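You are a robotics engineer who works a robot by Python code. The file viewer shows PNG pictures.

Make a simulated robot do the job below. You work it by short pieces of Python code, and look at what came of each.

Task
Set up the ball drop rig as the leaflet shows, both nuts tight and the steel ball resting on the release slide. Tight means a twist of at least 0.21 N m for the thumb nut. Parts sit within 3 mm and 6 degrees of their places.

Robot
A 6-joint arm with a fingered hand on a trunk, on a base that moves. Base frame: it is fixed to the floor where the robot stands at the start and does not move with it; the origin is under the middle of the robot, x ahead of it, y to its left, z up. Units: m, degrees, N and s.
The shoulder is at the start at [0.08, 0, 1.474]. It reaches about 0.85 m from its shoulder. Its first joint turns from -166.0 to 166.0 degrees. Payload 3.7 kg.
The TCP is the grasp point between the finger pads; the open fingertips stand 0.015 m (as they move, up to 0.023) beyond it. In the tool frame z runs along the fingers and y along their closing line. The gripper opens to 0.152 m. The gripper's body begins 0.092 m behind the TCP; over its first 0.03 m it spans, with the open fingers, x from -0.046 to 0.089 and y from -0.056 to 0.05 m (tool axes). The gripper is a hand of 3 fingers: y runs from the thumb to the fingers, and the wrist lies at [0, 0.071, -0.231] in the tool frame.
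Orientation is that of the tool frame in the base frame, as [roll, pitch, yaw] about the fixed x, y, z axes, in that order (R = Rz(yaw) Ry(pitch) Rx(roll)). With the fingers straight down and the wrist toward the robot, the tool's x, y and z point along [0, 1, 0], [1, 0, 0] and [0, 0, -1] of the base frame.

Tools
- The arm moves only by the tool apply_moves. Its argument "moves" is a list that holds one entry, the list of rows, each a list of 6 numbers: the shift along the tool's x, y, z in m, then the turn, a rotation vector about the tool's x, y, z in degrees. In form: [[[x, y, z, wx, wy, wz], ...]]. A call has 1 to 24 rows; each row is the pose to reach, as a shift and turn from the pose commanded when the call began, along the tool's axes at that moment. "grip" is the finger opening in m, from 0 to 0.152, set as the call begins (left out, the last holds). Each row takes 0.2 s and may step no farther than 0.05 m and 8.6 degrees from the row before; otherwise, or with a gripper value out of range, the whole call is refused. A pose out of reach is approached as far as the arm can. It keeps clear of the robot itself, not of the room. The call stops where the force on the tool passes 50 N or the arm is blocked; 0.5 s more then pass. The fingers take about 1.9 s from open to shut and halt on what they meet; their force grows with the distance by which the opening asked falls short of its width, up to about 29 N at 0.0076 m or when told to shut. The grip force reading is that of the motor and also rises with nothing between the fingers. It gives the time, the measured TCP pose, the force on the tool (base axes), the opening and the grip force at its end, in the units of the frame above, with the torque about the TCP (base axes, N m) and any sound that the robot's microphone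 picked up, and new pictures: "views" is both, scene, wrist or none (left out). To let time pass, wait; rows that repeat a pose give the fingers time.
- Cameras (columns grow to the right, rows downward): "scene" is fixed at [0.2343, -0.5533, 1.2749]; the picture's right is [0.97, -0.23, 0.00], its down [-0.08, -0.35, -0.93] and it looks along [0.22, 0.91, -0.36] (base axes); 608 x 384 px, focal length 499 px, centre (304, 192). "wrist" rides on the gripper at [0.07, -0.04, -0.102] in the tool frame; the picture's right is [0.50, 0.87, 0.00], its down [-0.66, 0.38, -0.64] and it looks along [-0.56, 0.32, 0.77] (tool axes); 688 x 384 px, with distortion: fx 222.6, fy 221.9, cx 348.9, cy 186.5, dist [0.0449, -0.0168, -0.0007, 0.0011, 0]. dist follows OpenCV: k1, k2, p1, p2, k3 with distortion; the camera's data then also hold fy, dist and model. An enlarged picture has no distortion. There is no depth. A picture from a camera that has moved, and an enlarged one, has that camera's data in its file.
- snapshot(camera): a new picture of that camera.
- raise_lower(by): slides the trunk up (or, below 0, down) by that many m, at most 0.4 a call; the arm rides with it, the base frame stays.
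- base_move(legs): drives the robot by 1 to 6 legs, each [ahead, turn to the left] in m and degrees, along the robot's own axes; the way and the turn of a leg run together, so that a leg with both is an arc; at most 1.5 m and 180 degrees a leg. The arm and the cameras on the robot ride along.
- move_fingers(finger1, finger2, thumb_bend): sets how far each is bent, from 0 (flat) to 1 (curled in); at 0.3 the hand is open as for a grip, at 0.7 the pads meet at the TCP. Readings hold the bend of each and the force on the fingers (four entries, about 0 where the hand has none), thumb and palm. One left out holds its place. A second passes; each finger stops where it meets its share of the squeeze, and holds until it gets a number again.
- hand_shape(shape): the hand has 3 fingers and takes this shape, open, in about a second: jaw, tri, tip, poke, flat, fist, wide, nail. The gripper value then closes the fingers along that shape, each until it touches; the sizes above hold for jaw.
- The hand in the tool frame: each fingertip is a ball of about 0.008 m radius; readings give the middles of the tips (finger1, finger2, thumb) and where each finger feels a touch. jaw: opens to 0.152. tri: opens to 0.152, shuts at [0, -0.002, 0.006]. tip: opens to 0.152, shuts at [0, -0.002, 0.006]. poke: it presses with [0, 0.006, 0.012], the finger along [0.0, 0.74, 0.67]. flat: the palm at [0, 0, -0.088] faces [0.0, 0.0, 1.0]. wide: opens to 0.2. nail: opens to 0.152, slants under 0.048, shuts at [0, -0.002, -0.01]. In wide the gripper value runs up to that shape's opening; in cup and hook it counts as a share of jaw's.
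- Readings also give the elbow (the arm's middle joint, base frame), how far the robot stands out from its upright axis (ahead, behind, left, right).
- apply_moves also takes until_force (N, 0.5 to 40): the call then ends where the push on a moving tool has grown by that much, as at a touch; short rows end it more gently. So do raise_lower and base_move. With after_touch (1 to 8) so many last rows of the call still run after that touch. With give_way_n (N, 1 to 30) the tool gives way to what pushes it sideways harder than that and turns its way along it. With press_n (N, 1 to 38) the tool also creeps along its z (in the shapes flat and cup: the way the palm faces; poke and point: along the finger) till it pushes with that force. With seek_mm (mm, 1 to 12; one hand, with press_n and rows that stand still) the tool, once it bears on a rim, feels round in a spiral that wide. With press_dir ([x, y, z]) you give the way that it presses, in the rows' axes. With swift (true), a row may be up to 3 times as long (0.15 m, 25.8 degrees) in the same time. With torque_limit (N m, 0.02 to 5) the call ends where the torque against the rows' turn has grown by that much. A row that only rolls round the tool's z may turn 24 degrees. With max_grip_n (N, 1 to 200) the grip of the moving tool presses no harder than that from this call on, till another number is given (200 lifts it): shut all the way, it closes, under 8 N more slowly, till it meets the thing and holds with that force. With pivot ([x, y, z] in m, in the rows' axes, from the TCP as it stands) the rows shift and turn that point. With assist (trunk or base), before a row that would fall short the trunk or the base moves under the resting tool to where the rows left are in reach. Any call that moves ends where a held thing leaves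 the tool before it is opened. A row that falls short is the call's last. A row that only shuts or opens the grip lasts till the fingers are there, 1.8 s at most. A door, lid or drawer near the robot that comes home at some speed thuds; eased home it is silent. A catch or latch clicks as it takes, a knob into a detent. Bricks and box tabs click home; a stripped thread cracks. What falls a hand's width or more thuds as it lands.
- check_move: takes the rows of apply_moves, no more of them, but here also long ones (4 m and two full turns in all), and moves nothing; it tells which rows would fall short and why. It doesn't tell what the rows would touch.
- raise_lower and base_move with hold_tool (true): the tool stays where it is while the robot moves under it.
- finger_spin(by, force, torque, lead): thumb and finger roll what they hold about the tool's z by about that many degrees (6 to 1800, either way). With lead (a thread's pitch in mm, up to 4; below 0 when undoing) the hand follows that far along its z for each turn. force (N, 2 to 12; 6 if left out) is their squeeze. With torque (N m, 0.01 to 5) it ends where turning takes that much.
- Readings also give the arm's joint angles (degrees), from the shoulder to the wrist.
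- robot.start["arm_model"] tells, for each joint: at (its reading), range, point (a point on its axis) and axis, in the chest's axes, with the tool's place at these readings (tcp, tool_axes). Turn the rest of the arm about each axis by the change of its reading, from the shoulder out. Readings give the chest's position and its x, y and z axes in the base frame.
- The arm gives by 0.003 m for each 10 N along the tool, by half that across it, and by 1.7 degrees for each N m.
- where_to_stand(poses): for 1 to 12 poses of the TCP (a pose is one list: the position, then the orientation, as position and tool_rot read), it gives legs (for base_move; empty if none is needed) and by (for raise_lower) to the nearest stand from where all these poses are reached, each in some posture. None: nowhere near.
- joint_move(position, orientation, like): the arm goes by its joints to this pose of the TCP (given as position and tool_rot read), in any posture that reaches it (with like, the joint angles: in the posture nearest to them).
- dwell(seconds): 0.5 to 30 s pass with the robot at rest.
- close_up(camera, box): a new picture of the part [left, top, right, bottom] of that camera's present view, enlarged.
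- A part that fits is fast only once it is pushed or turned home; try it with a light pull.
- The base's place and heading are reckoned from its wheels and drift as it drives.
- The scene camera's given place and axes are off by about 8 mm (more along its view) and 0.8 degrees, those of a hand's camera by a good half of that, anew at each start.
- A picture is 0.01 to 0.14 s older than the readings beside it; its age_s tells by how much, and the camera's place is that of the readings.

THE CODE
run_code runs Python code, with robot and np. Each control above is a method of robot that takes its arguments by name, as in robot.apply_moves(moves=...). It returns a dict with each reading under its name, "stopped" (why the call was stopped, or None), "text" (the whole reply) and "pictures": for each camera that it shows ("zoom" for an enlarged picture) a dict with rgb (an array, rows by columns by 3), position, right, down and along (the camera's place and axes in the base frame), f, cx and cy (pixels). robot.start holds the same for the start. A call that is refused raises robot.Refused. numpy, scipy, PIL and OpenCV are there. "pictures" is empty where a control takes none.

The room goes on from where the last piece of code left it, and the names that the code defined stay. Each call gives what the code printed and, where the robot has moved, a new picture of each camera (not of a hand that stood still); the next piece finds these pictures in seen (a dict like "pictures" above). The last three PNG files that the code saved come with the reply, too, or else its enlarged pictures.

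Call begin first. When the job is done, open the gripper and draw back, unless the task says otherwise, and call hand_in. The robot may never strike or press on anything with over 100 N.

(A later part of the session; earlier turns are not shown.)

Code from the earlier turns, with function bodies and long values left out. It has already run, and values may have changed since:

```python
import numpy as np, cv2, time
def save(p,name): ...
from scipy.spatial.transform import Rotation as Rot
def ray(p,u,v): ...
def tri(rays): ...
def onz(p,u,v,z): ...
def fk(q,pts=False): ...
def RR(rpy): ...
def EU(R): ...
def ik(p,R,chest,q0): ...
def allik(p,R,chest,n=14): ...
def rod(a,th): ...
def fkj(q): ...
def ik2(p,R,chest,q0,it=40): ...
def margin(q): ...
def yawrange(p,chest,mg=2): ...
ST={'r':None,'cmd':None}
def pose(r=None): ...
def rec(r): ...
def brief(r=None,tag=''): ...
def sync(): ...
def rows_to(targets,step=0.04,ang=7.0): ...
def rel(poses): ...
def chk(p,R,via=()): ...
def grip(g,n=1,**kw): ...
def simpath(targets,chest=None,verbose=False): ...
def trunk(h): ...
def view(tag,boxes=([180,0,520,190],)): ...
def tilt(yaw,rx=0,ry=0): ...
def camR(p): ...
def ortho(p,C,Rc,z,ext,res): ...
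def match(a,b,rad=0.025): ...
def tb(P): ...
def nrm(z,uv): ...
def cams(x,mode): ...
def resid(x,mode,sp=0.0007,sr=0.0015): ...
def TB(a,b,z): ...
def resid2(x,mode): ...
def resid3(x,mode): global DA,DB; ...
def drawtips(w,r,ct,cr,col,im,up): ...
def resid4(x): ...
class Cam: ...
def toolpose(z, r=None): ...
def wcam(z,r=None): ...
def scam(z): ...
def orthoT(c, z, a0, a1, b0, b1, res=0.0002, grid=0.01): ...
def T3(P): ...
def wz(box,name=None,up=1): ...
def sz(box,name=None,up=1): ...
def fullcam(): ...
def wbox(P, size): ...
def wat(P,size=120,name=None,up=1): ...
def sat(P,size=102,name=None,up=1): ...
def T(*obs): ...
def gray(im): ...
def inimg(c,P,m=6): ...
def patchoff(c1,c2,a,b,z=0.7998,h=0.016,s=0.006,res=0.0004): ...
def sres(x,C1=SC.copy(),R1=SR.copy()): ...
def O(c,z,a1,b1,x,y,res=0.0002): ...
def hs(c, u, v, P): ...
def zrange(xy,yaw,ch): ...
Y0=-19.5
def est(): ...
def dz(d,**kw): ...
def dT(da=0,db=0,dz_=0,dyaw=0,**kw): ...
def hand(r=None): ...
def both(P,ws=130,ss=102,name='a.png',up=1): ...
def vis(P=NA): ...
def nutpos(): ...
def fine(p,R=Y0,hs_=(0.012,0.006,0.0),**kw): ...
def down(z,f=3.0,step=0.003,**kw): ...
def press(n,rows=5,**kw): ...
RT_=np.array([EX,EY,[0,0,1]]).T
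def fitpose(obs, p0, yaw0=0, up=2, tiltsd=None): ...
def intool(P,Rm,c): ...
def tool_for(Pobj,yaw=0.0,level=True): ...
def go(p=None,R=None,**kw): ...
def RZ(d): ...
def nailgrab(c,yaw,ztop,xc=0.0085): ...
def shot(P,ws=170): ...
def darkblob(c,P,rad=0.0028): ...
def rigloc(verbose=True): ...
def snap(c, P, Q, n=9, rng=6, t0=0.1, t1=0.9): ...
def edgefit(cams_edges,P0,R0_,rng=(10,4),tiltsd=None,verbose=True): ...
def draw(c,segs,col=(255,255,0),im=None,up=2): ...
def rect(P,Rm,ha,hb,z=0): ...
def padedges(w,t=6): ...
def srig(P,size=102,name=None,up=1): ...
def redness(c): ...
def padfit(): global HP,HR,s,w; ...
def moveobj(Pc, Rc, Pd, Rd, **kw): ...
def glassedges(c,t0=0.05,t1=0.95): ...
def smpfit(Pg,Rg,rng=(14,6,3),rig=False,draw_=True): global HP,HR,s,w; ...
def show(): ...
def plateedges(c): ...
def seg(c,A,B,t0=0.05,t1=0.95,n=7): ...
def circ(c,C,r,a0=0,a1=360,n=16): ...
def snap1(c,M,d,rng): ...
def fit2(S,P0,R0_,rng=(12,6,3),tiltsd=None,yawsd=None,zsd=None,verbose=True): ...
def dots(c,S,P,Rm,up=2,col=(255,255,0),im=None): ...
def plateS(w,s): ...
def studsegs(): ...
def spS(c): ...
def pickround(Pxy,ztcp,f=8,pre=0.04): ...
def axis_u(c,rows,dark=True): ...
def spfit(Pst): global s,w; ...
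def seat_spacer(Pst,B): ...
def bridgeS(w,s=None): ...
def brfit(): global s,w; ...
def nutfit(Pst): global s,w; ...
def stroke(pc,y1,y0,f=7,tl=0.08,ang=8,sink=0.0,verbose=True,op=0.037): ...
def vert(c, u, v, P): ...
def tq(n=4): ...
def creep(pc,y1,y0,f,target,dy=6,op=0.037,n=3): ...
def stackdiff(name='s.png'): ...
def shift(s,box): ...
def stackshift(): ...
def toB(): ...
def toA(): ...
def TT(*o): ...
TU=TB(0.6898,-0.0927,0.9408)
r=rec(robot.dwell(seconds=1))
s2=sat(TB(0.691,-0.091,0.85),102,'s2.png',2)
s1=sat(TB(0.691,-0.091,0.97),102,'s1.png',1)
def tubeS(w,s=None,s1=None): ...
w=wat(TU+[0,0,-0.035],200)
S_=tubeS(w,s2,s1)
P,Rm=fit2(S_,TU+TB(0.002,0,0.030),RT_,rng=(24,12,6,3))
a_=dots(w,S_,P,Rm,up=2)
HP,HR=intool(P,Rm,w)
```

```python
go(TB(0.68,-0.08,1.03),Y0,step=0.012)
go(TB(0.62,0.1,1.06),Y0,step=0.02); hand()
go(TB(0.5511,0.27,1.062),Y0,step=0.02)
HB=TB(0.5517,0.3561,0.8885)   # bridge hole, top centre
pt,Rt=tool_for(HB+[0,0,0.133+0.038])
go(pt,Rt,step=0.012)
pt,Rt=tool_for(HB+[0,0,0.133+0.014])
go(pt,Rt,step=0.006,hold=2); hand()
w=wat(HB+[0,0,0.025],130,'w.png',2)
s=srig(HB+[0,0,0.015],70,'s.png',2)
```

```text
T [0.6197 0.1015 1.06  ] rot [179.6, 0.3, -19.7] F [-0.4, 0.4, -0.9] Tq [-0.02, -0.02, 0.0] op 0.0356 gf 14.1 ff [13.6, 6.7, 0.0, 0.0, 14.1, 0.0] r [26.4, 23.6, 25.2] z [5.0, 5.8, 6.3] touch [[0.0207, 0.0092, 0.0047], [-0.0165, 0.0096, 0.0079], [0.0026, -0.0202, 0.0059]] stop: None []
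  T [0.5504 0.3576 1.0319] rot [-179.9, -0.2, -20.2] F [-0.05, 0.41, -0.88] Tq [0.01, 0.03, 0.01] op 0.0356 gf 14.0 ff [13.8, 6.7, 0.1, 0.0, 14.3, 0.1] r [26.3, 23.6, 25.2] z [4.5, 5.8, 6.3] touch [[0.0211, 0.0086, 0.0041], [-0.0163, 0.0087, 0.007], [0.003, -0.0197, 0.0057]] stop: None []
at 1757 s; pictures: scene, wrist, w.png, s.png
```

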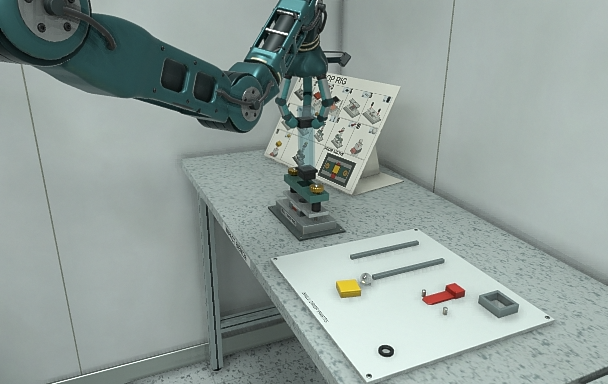

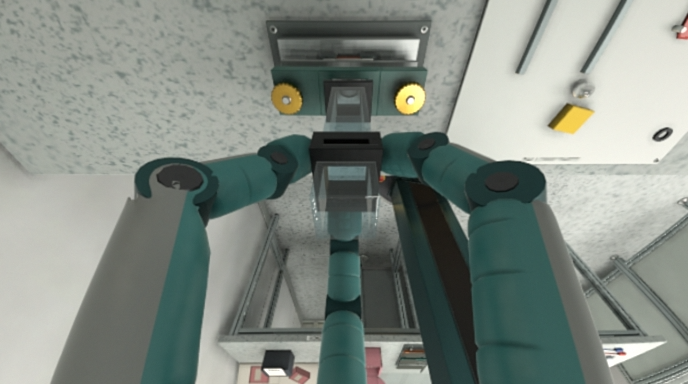

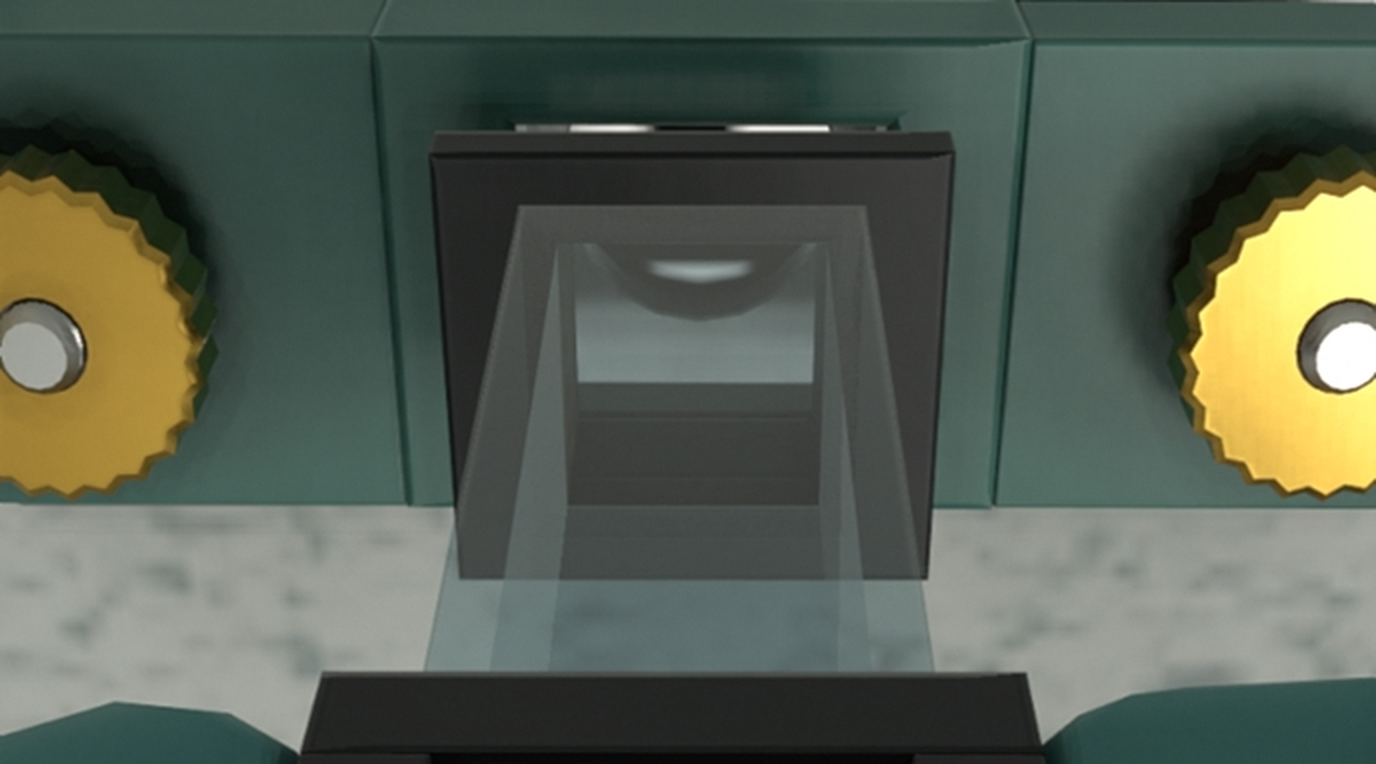

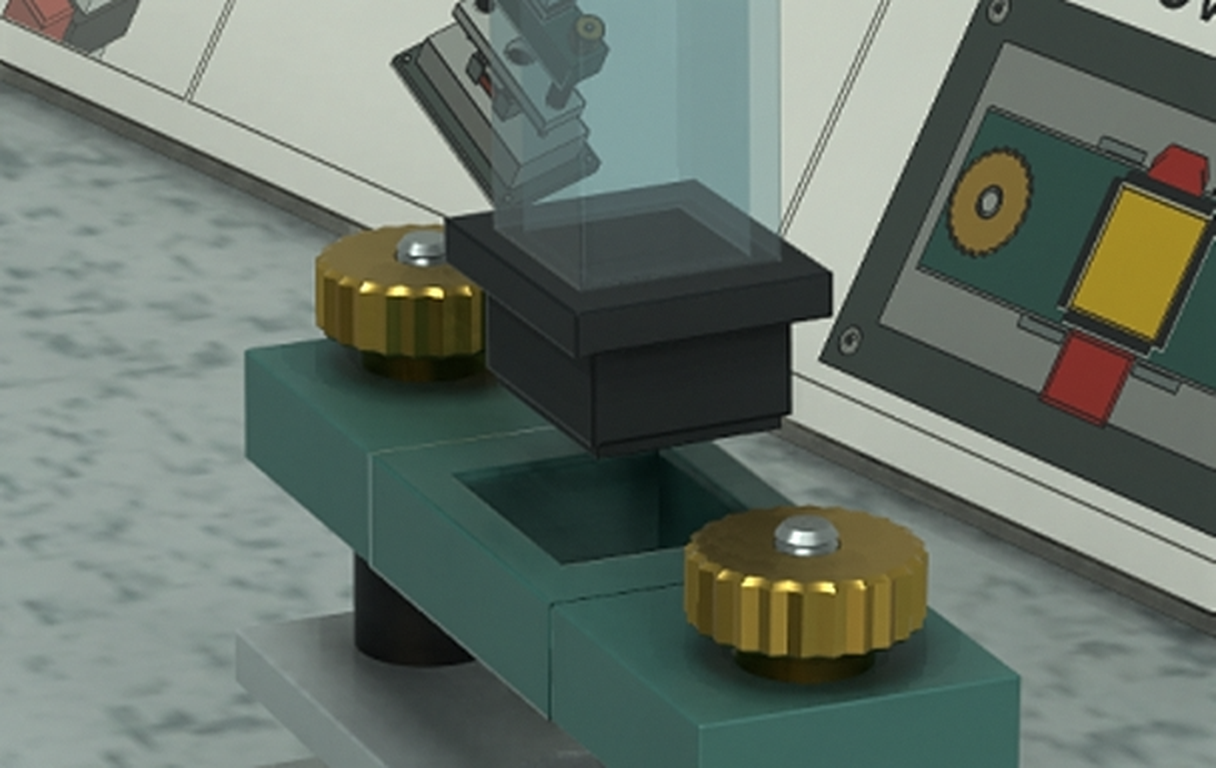

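```python
def bridgeS(w,s):
    S=[]
    S+=seg(w,(22,-74.7,0),(22,74.7,0),0.25,0.75,8)+seg(w,(-22,-74.7,0),(-22,74.7,0),0.2,0.32,3)+seg(w,(-22,-74.7,0),(-22,74.7,0),0.68,0.8,3)
    for j in(-1,1): S+=seg(w,(22,74.7*j,0),(-22,74.7*j,0),0.03,0.15,3)
    S+=seg(s,(-22,74.7,0),(-22,74.7,-16),0.15,0.85,4)+seg(s,(-22,74.7,-16),(-22,-74.7,-16),0.05,0.55,6)+seg(s,(22,-74.7,0),(22,-74.7,-16),0.1,0.6,3)+seg(s,(22,-74.7,0),(22,74.7,0),0.02,0.12,3)+seg(s,(-22,74.7,0),(22,74.7,0),0.03,0.2,3)
    return S
def tubeR(w,s,s1):
    S=[]
    S+=seg(w,(21,-17,-16.8),(21,17,-16.8),0.1,0.9,7)
    for j in(-1,1): S+=seg(w,(21,17*j,0),(21,17*j,-16.8),0.6,0.9,2)+seg(w,(18,21*j,-111.5),(-18,21*j,-111.5),0.1,0.8,6)
    S+=seg(w,(18,-21,-111.5),(18,21,-111.5),0.1,0.9,7)
    S+=seg(s,(18,-21,-111.5),(18,-21,-117.4),0.2,0.8,3)+seg(s,(18,-21,-111.5),(18,21,-111.5),0.05,0.3,3)+seg(s,(18,-21,-117.4),(-18,-21,-117.4),0.02,0.12,2)+seg(s,(-18,21,-111.5),(-18,21,-117.4),0.2,0.8,3)
    S+=seg(s,(14,-14,-111.5),(14,-14,-17),0.08,0.3,4)
    if s1 is not None: S+=seg(s1,(14,-14,-111.5),(14,-14,-17),0.55,0.85,4)+seg(s1,(-14,14,-111.5),(-14,14,-17),0.55,0.85,4)
    return S
def tubefit():
    global w,s,s1,HP,HR
    fix=rigloc(); w=fix(wat(HB+[0,0,0.04],210)); s=srig(HB+[0,0,0.008],80); s1=srig(HB+[0,0,0.115],80)
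    Sb=bridgeS(w,s); Pb,Rb=fit2(Sb,HB,RT_,rng=(10,6,3),tiltsd=0.3)
    St=tubeR(w,s,s1); P,Rm=fit2(St,w.tp+w.tR@HP,w.tR@HR,rng=(24,12,6,3))
    B=P+Rm@[0,0,-0.133]; print('  foot - hole',(T3(B-Pb)*1000).round(2),'rel rot',np.degrees(Rot.from_matrix(Rb.T@Rm).as_rotvec()).round(2),'HP',intool(P,Rm,w)[0])
    a_=dots(w,St,P,Rm,up=2); a_=dots(w,Sb,Pb,Rb,up=2,col=(0,255,255),im=a_); save(a_,'w.png')
    b_=dots(s,St,P,Rm,up=2); b_=dots(s,Sb,Pb,Rb,up=2,col=(0,255,255),im=b_); save(b_,'s.png')
    save(dots(s1,St,P,Rm,up=1),'s1.png')
    return P,Rm,Pb,Rb
P,Rm,Pb,Rb=tubefit()
```

```text
rigloc mm [0.03 0.31 1.37] yaw 0.01
  fit [0.5517 0.3556 0.8879] rot [ 0.19 -0.08 -0.46] n 39 res med/max 0.1 0.96
  fit [0.5524 0.3569 1.0341] rot [-0.24 -1.45 -0.25] n 53 res med/max 0.19 0.82
  foot - hole [ 4.03  0.83 13.23] rel rot [-0.42 -1.38  0.21] HP [ 0.0022  0.0001 -0.0005]
at 1757 s; pictures: w.png, s.png, s1.png
```

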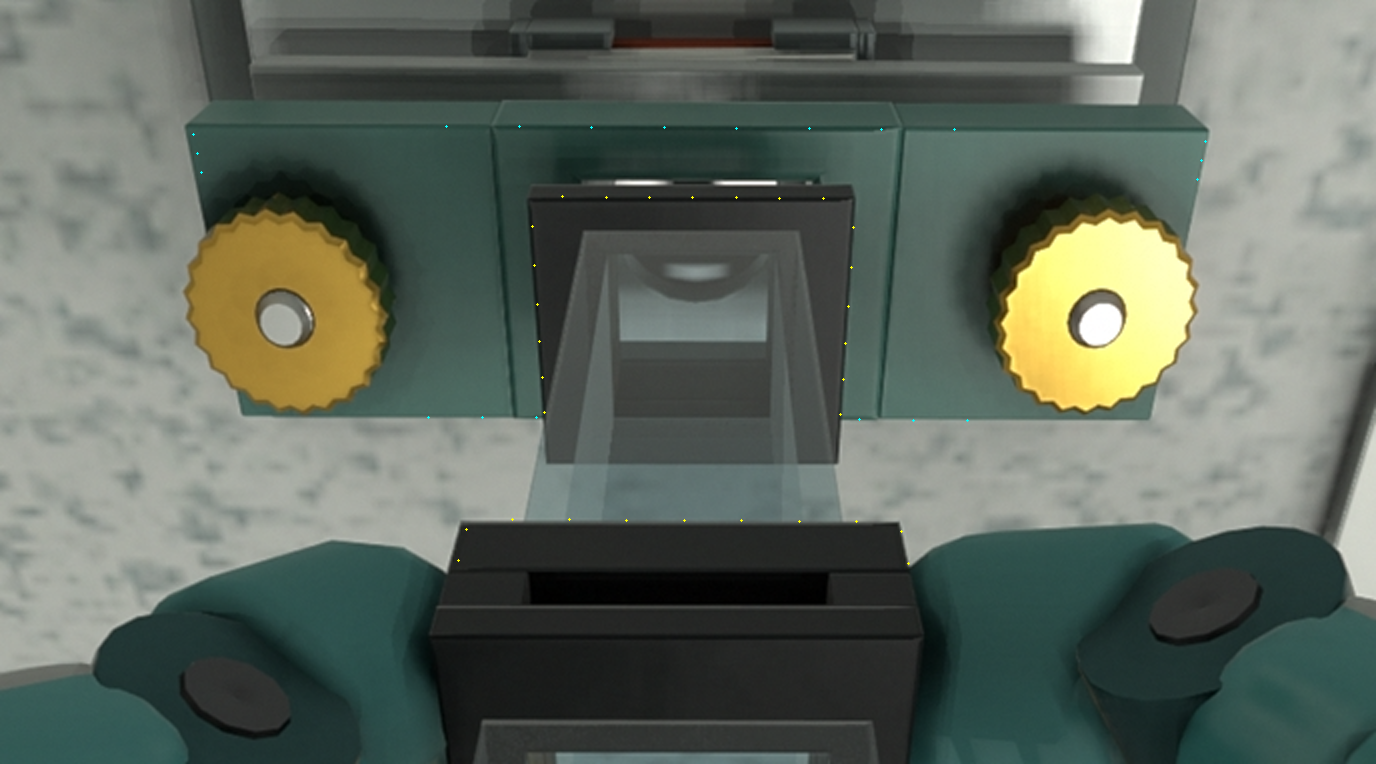

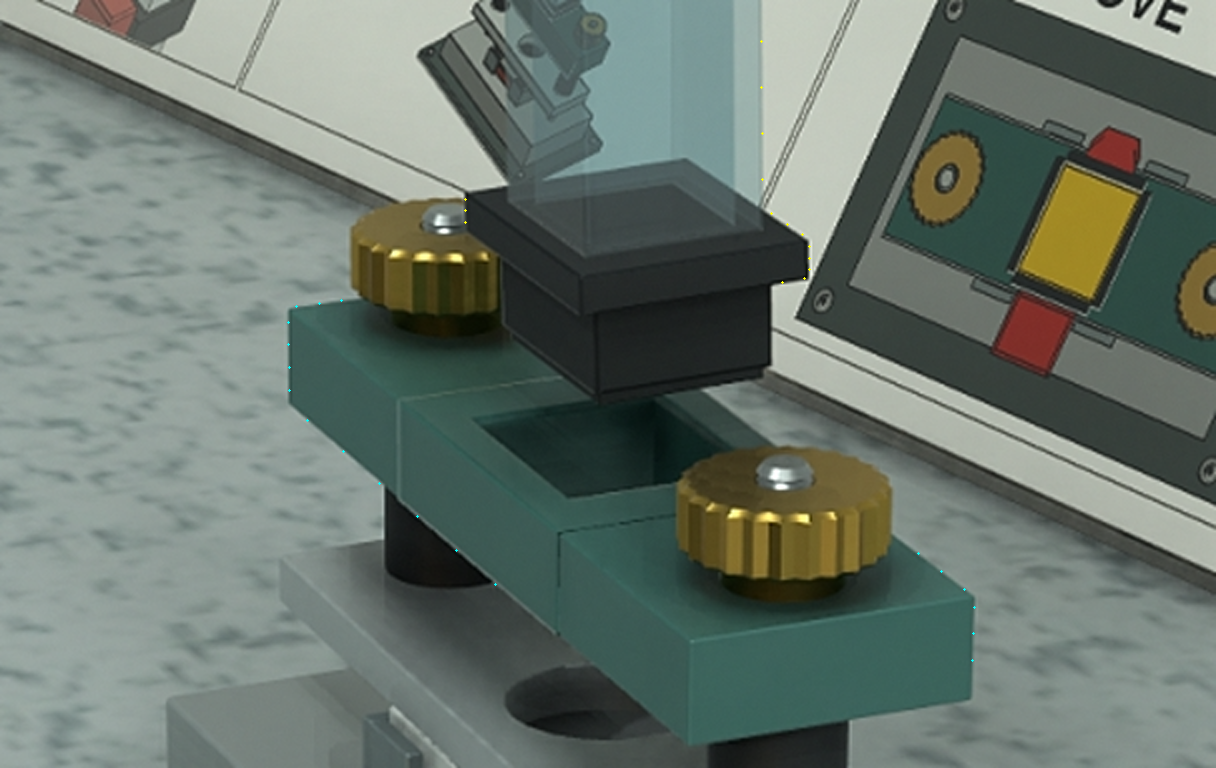

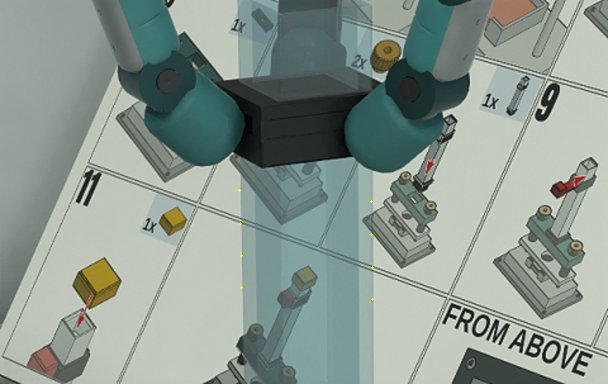

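```python
HB=Pb.copy()
HP,HR=intool(P,Rm,w)
moveobj(P,Rm,Pb+[0,0,0.133+0.004],Rb,step=0.003,hold=2); hand()
P,Rm,Pb,Rb=tubefit()
```

```text
T [0.5494 0.3568 1.0235] rot [179.7, 1.4, -20.5] F [-0.26, 0.02, -0.64] Tq [0.0, 0.01, -0.01] op 0.0356 gf 13.8 ff [13.7, 6.5, 0.0, 0.0, 14.2, 0.1] r [26.3, 23.6, 25.2] z [4.5, 5.8, 6.3] touch [[0.0213, 0.0094, 0.0058], [-0.0158, 0.0088, 0.0066], [0.0029, -0.0188, 0.0055]] stop: None []
  rigloc mm [ 0.24 -0.37  0.93] yaw 0.05
  fit [0.5518 0.3561 0.8877] rot [ 0.16  0.1  -0.46] n 39 res med/max 0.13 0.93
  fit [0.5524 0.3552 1.0246] rot [ 0.36  0.04 -0.75] n 53 res med/max 0.14 0.52
  foot - hole [ 0.51 -0.05  3.96] rel rot [ 0.2  -0.06 -0.29] HP [ 0.0021  0.0002 -0.0004]
at 1758 s; pictures: scene, wrist, w.png, s.png, s1.png
```

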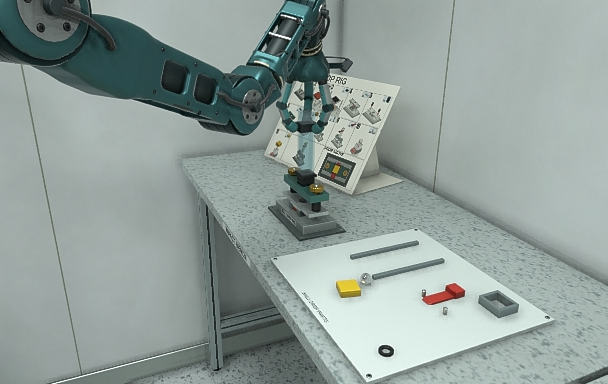

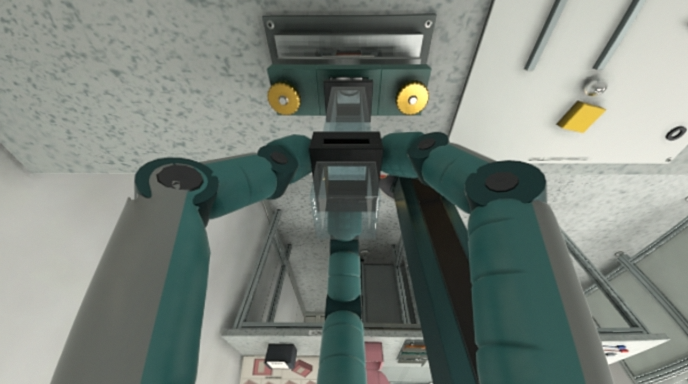

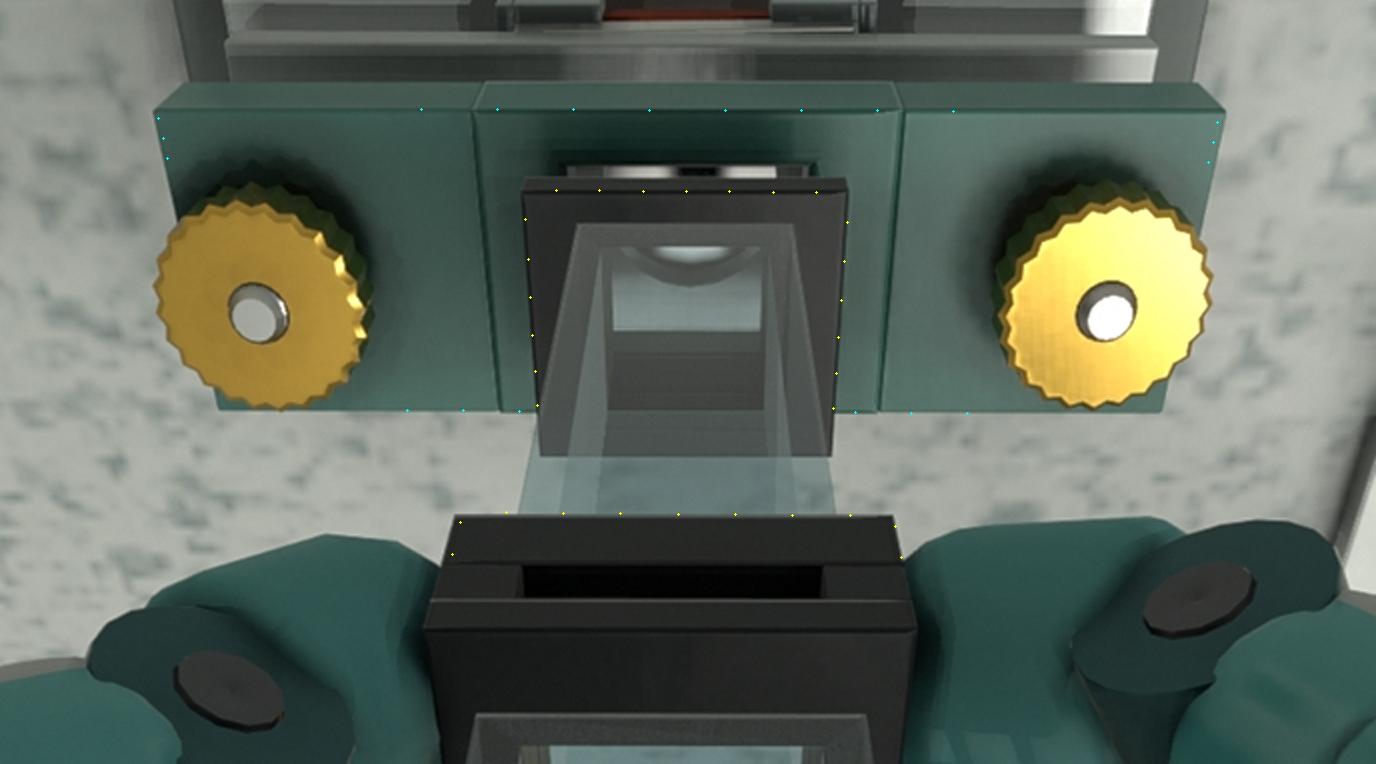

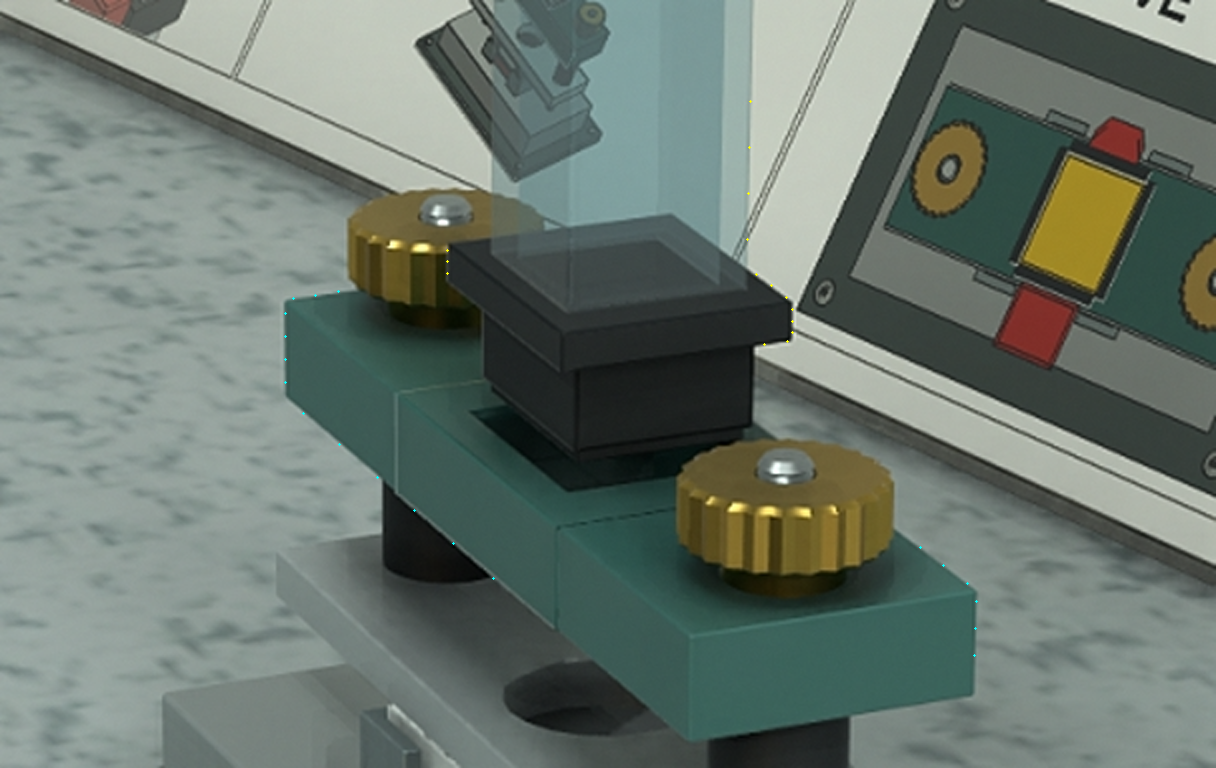

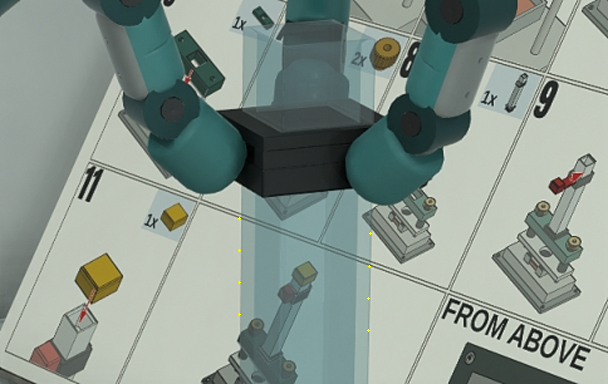

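```python
dT(-0.0005,0,0,dyaw=0.2,hold=1)
z0=ST['cmd'][0][2]
r=down(z0-0.0225,f=3,step=0.001); hand(); print('went',z0-ST['cmd'][0][2])
r=rec(robot.dwell(seconds=0.5)); hand()
P,Rm,Pb,Rb=tubefit()
```

```text
T [0.5496 0.3565 1.0032] rot [179.7, 1.4, -20.5] F [-0.7, 0.3, 2.3] Tq [0.0, 0.02, -0.01] op 0.0333 gf 14.0 ff [13.3, 5.4, 0.1, 0.1, 13.2, 0.1] r [24.1, 20.0, 20.9] z [5.1, 3.7, 5.0] touch [[0.0198, 0.0096, 0.0058], [-0.0151, 0.0072, 0.0042], [0.0012, -0.019, 0.0046]] stop: None []
went 0.022499999999999964
  T [0.5496 0.3564 1.0032] rot [179.7, 1.4, -20.5] F [-0.93, 0.76, 1.96] Tq [-0.03, 0.03, 0.02] op 0.0333 gf 14.4 ff [13.3, 5.5, 0.0, 0.0, 13.0, 0.0] r [24.1, 20.0, 20.9] z [5.1, 3.7, 5.0] touch [[0.0199, 0.0092, 0.0062], [-0.0147, 0.0079, 0.0046], [0.0005, -0.0188, 0.005]] stop: None []
  rigloc mm [ 1.15 -0.52  0.98] yaw -0.03
  fit [0.5516 0.3557 0.8879] rot [ 0.26 -0.4  -0.48] n 39 res med/max 0.12 0.85
  fit [0.5536 0.3552 1.0067] rot [0.27 0.8  0.23] n 51 res med/max 0.1 0.91
  foot - hole [  0.07   0.14 -14.18] rel rot [0.01 1.21 0.7 ] HP [ 0.0043 -0.0009 -0.0027]
at 1765 s; pictures: scene, wrist, w.png, s.png, s1.png
```

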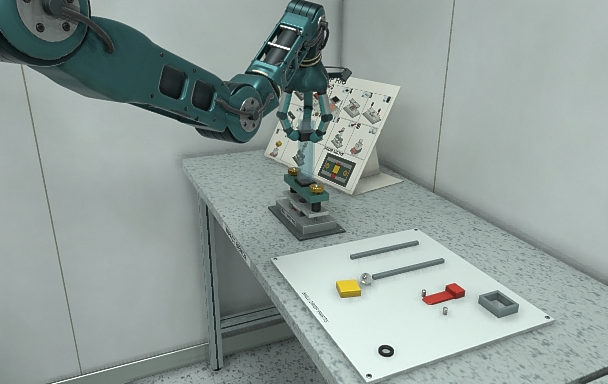

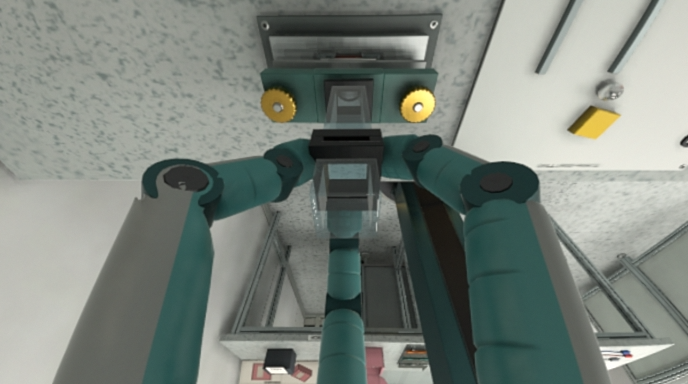

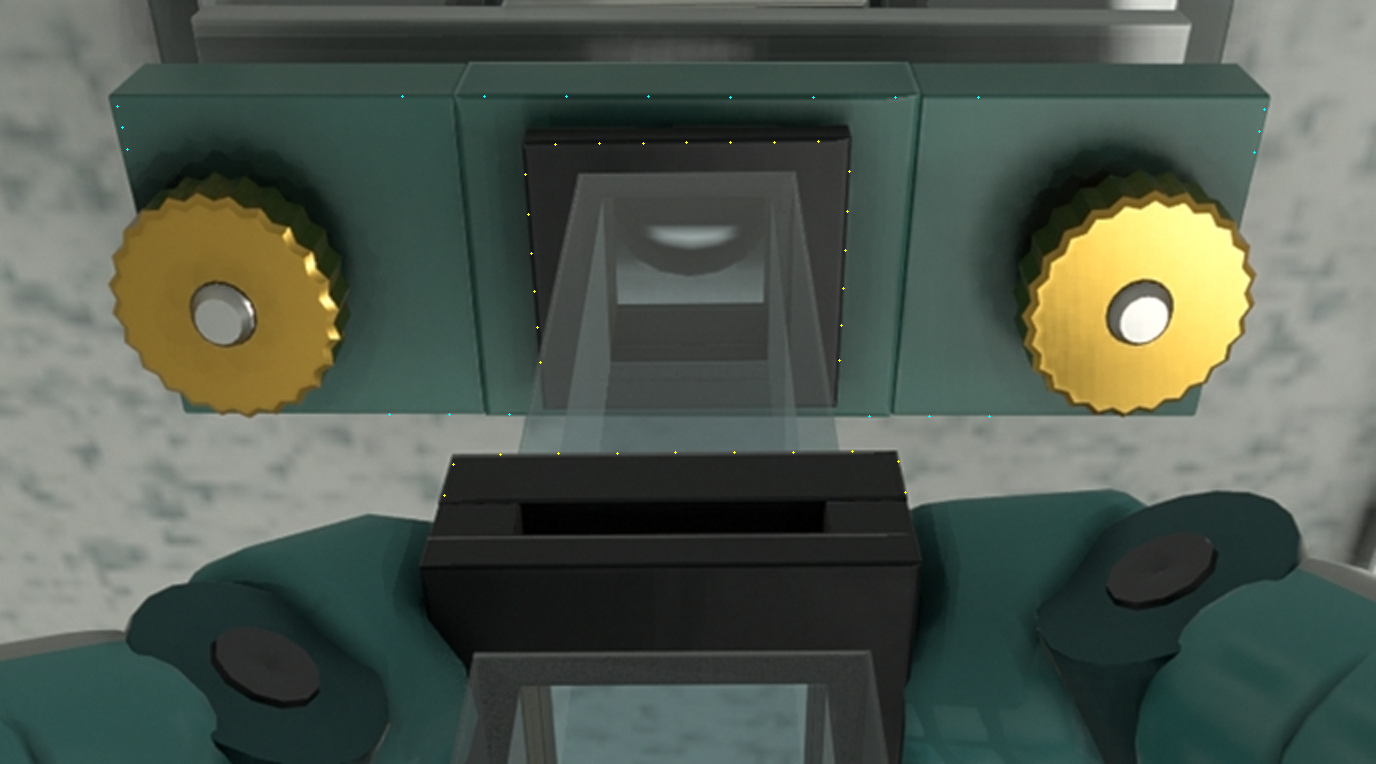

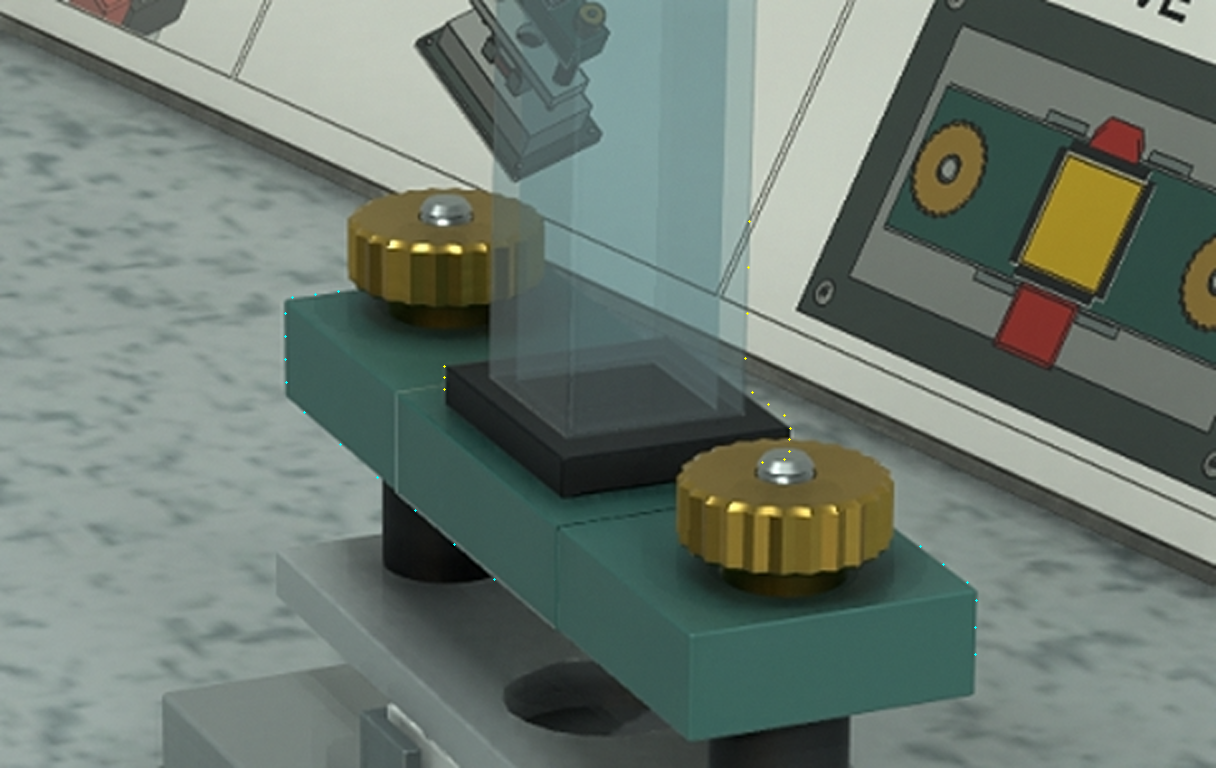

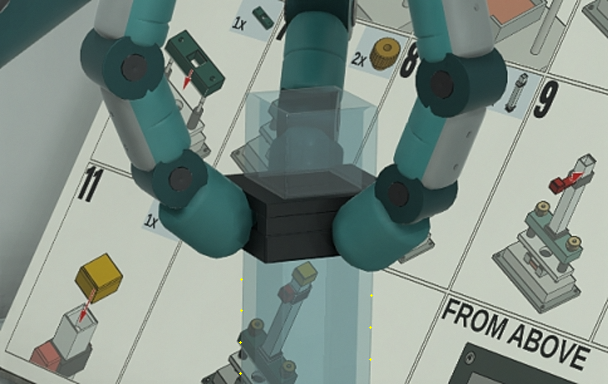

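```python
dz(0.001)
grip(0.045,3); hand(); grip(0.064,3); hand()
go(ST['cmd'][0]+TB(0.002,0,0.012),Y0,step=0.004)
go(np.r_[ST['cmd'][0][:2],1.05],Y0,step=0.006,hold=1); hand()
def tubeRigS(w,s,s1):
    S=[]
    S+=seg(w,(21,-17,-16.8),(21,17,-16.8),0.1,0.9,7)+seg(w,(21,-17,0),(21,17,0),0.1,0.9,7)
    for j in(-1,1): S+=seg(w,(21,17*j,0),(21,17*j,-16.8),0.3,0.8,2)+seg(w,(21,17*j,0),(-21,17*j,0),0.03,0.2,3)+seg(w,(18,21*j,-111.5),(-18,21*j,-111.5),0.1,0.5,5)
    S+=seg(w,(18,-21,-111.5),(18,21,-111.5),0.1,0.9,7)
    S+=seg(s,(-18,21,-111.5),(-18,21,-117.4),0.2,0.8,3)+seg(s,(-18,21,-117.4),(-18,-21,-117.4),0.1,0.9,5)+seg(s,(-18,-21,-117.4),(18,-21,-117.4),0.05,0.4,4)
    S+=seg(s,(14,-14,-111.5),(14,-14,-17),0.15,0.4,4)
    S+=seg(s1,(-21,17,0),(-21,17,-16.8),0.15,0.85,4)+seg(s1,(21,-17,0),(21,-17,-16.8),0.15,0.85,4)+seg(s1,(-21,-17,-16.8),(21,-17,-16.8),0.1,0.9,6)+seg(s1,(-21,17,-16.8),(-21,-17,-16.8),0.1,0.9,5)
    return S
def tubeRig():
    global w,s,s1
    fix=rigloc(); w=fix(wat(HB+[0,0,0.06],210)); s=srig(HB+[0,0,0.008],80); s1=srig(HB+[0,0,0.115],80)
    Sb=bridgeS(w,s); Pb,Rb=fit2(Sb,HB,RT_,rng=(10,6,3),tiltsd=0.3)
    St=tubeRigS(w,s,s1); P,Rm=fit2(St,HB+[0,0,0.1177],RT_,rng=(20,12,6,3))
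    B=P+Rm@[0,0,-0.1174]; print('  flange - hole',(T3(B-Pb)*1000).round(2),'rel rot',np.degrees(Rot.from_matrix(Rb.T@Rm).as_rotvec()).round(2))
    a_=dots(w,St,P,Rm,up=2); a_=dots(w,Sb,Pb,Rb,up=2,col=(0,255,255),im=a_); save(a_,'w.png')
    b_=dots(s,St,P,Rm,up=2); b_=dots(s,Sb,Pb,Rb,up=2,col=(0,255,255),im=b_); save(b_,'s.png')
    save(dots(s1,St,P,Rm,up=2),'s1.png')
    return P,Rm,Pb,Rb
P,Rm,Pb,Rb=tubeRig()
```

```text
T [0.5487 0.3543 1.0033] rot [179.9, 1.4, -20.4] F [-0.39, 0.14, 0.58] Tq [-0.03, 0.0, 0.03] op 0.0447 gf 0.1 ff [0.1, 0.1, 0.0, 0.0, 0.0, 0.0] r [30.9, 30.1, 31.7] z [5.7, 7.2, 5.9] touch None stop: None []
  T [0.5487 0.3544 1.0034] rot [179.9, 1.4, -20.4] F [-0.22, 0.17, 0.07] Tq [0.01, -0.01, 0.0] op 0.0631 gf 0.0 ff [0.0, 0.0, 0.1, 0.0, 0.0, 0.0] r [41.1, 40.1, 39.0] z [5.9, 6.1, 5.2] touch None stop: None []
  T [0.5511 0.3569 1.0491] rot [180.0, 0.2, -19.5] F [-0.4, 0.3, -0.4] Tq [-0.01, -0.01, -0.01] op 0.0631 gf 0.0 ff [0.0, 0.1, 0.0, 0.1, 0.1, 0.0] r [41.1, 40.1, 39.0] z [5.9, 6.1, 5.2] touch None stop: None []
  rigloc mm [0.96 0.22 0.88] yaw 0.01
  fit [0.5515 0.3553 0.888 ] rot [ 0.09  0.4  -0.46] n 38 res med/max 0.16 1.08
  fit [0.5519 0.3555 1.0055] rot [0.01 0.02 0.45] n 76 res med/max 0.12 0.75
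  flange - hole [0.36 0.2  0.02] rel rot [-0.08 -0.38  0.92]
at 1771 s; pictures: scene, wrist, w.png, s.png, s1.png
```

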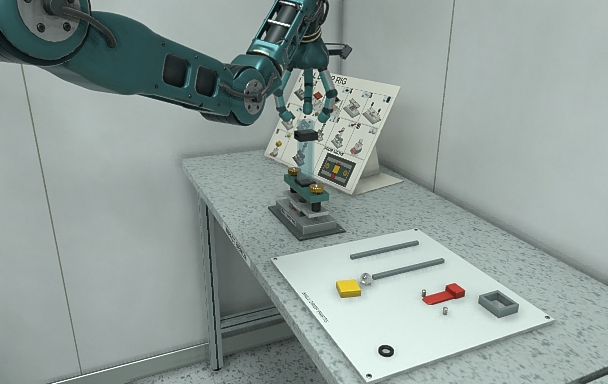

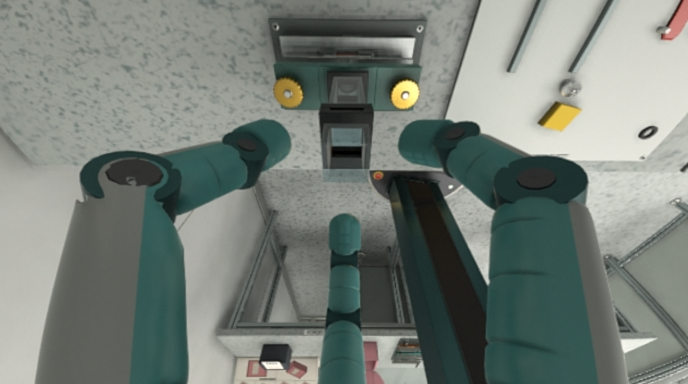

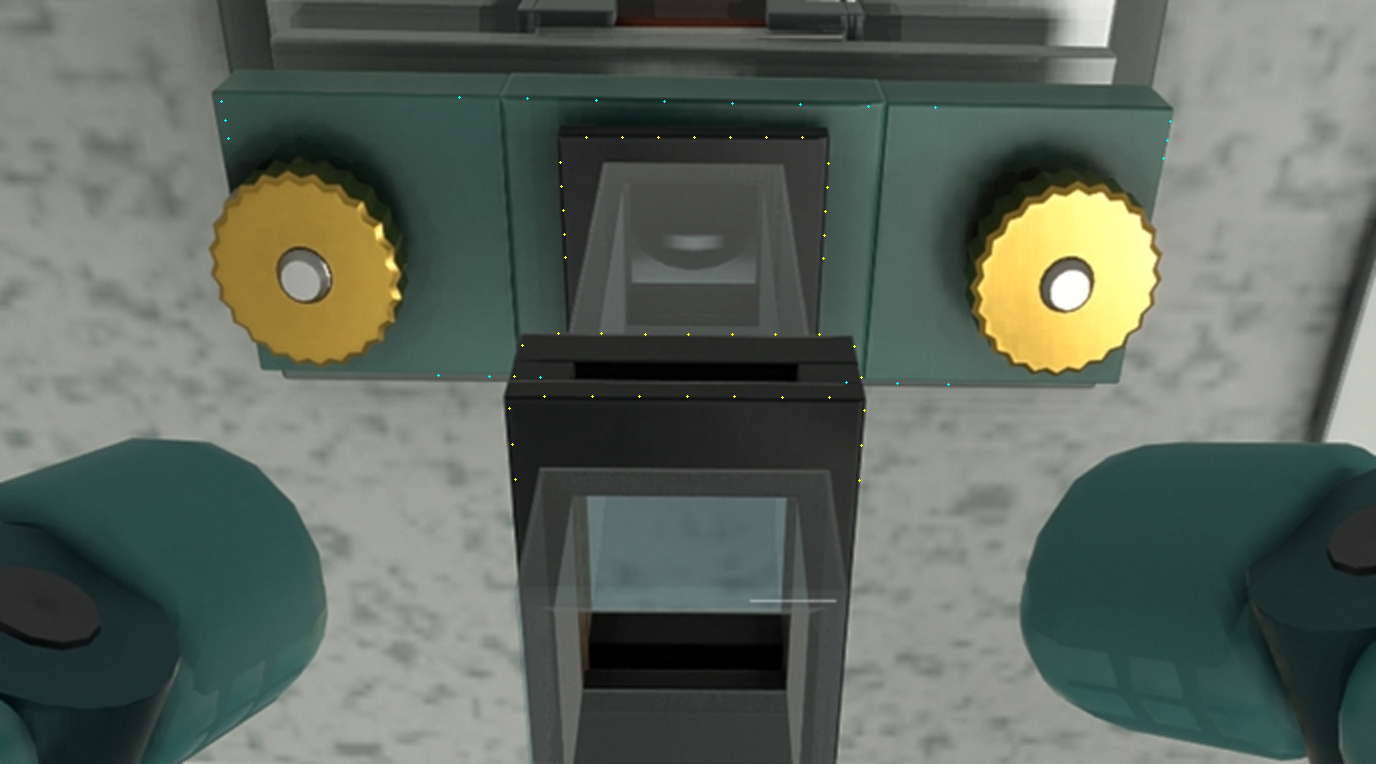

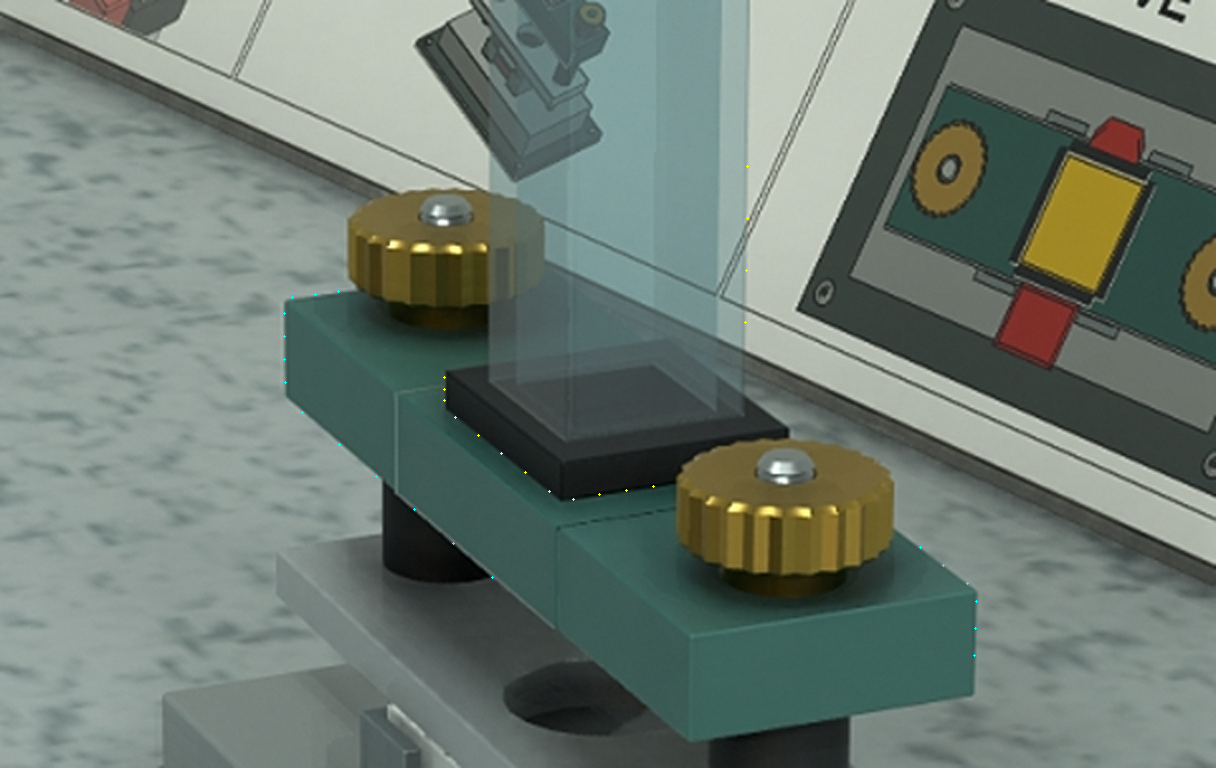

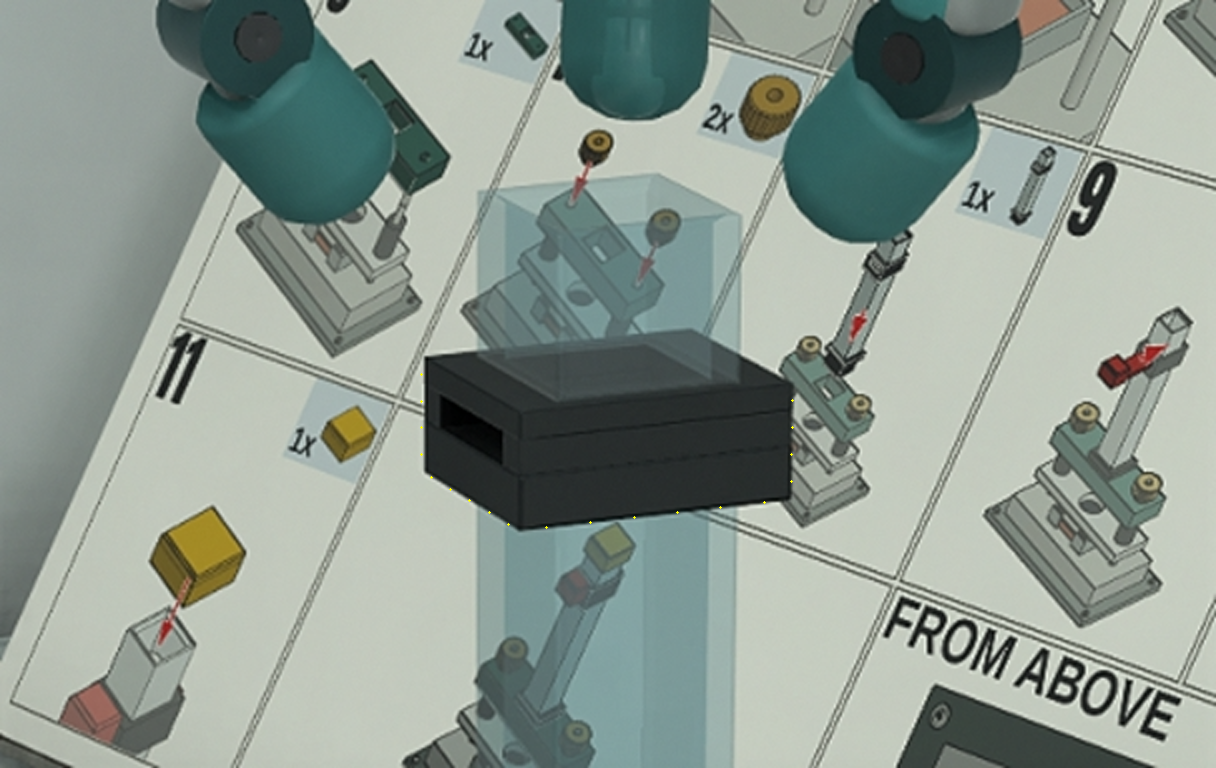

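```python
CT=P.copy(); CR=Rm.copy()
go(np.r_[ST['cmd'][0][:2],1.07],Y0,step=0.01)
go(TB(0.58,0.2,1.06),Y0,step=0.03)
go(TB(0.62,0.05,0.97),Y0,step=0.03)
print(simpath([(ST['cmd'][0],Y0),(TB(0.63,-0.035,0.87),Y0),(TB(0.65,-0.035,0.823),Y0)]))
go(TB(0.615,-0.035,0.875),Y0,step=0.02,hold=1); hand()
w=wat(TB(0.625,-0.035,0.812),230,'w.png',2)
s=sat(TB(0.625,-0.035,0.815),70,'s.png',2)
save(orthoT(w,0.8117,0.575,0.675,-0.09,0.01,res=0.00013),'o.png')
```

```text
(np.float64(12.3), (array([0.601, 0.162, 0.97 ]), array([ -11.,   49.,    0.,   80.,   35., -103.,  136.])), array([ -2.,  48.,   0.,  47.,  37., -81., 110.]))
  T [ 0.6131 -0.035   0.8741] rot [-179.9, 0.2, -19.5] F [-1.1, 0.7, 0.8] Tq [-0.01, 0.0, 0.03] op 0.0631 gf 0.0 ff [0.0, 0.0, 0.0, 0.0, 0.0, 0.0] r [41.1, 40.1, 39.0] z [5.9, 6.1, 5.2] touch None stop: None []
at 1777 s; pictures: scene, wrist, w.png, s.png, o.png
```

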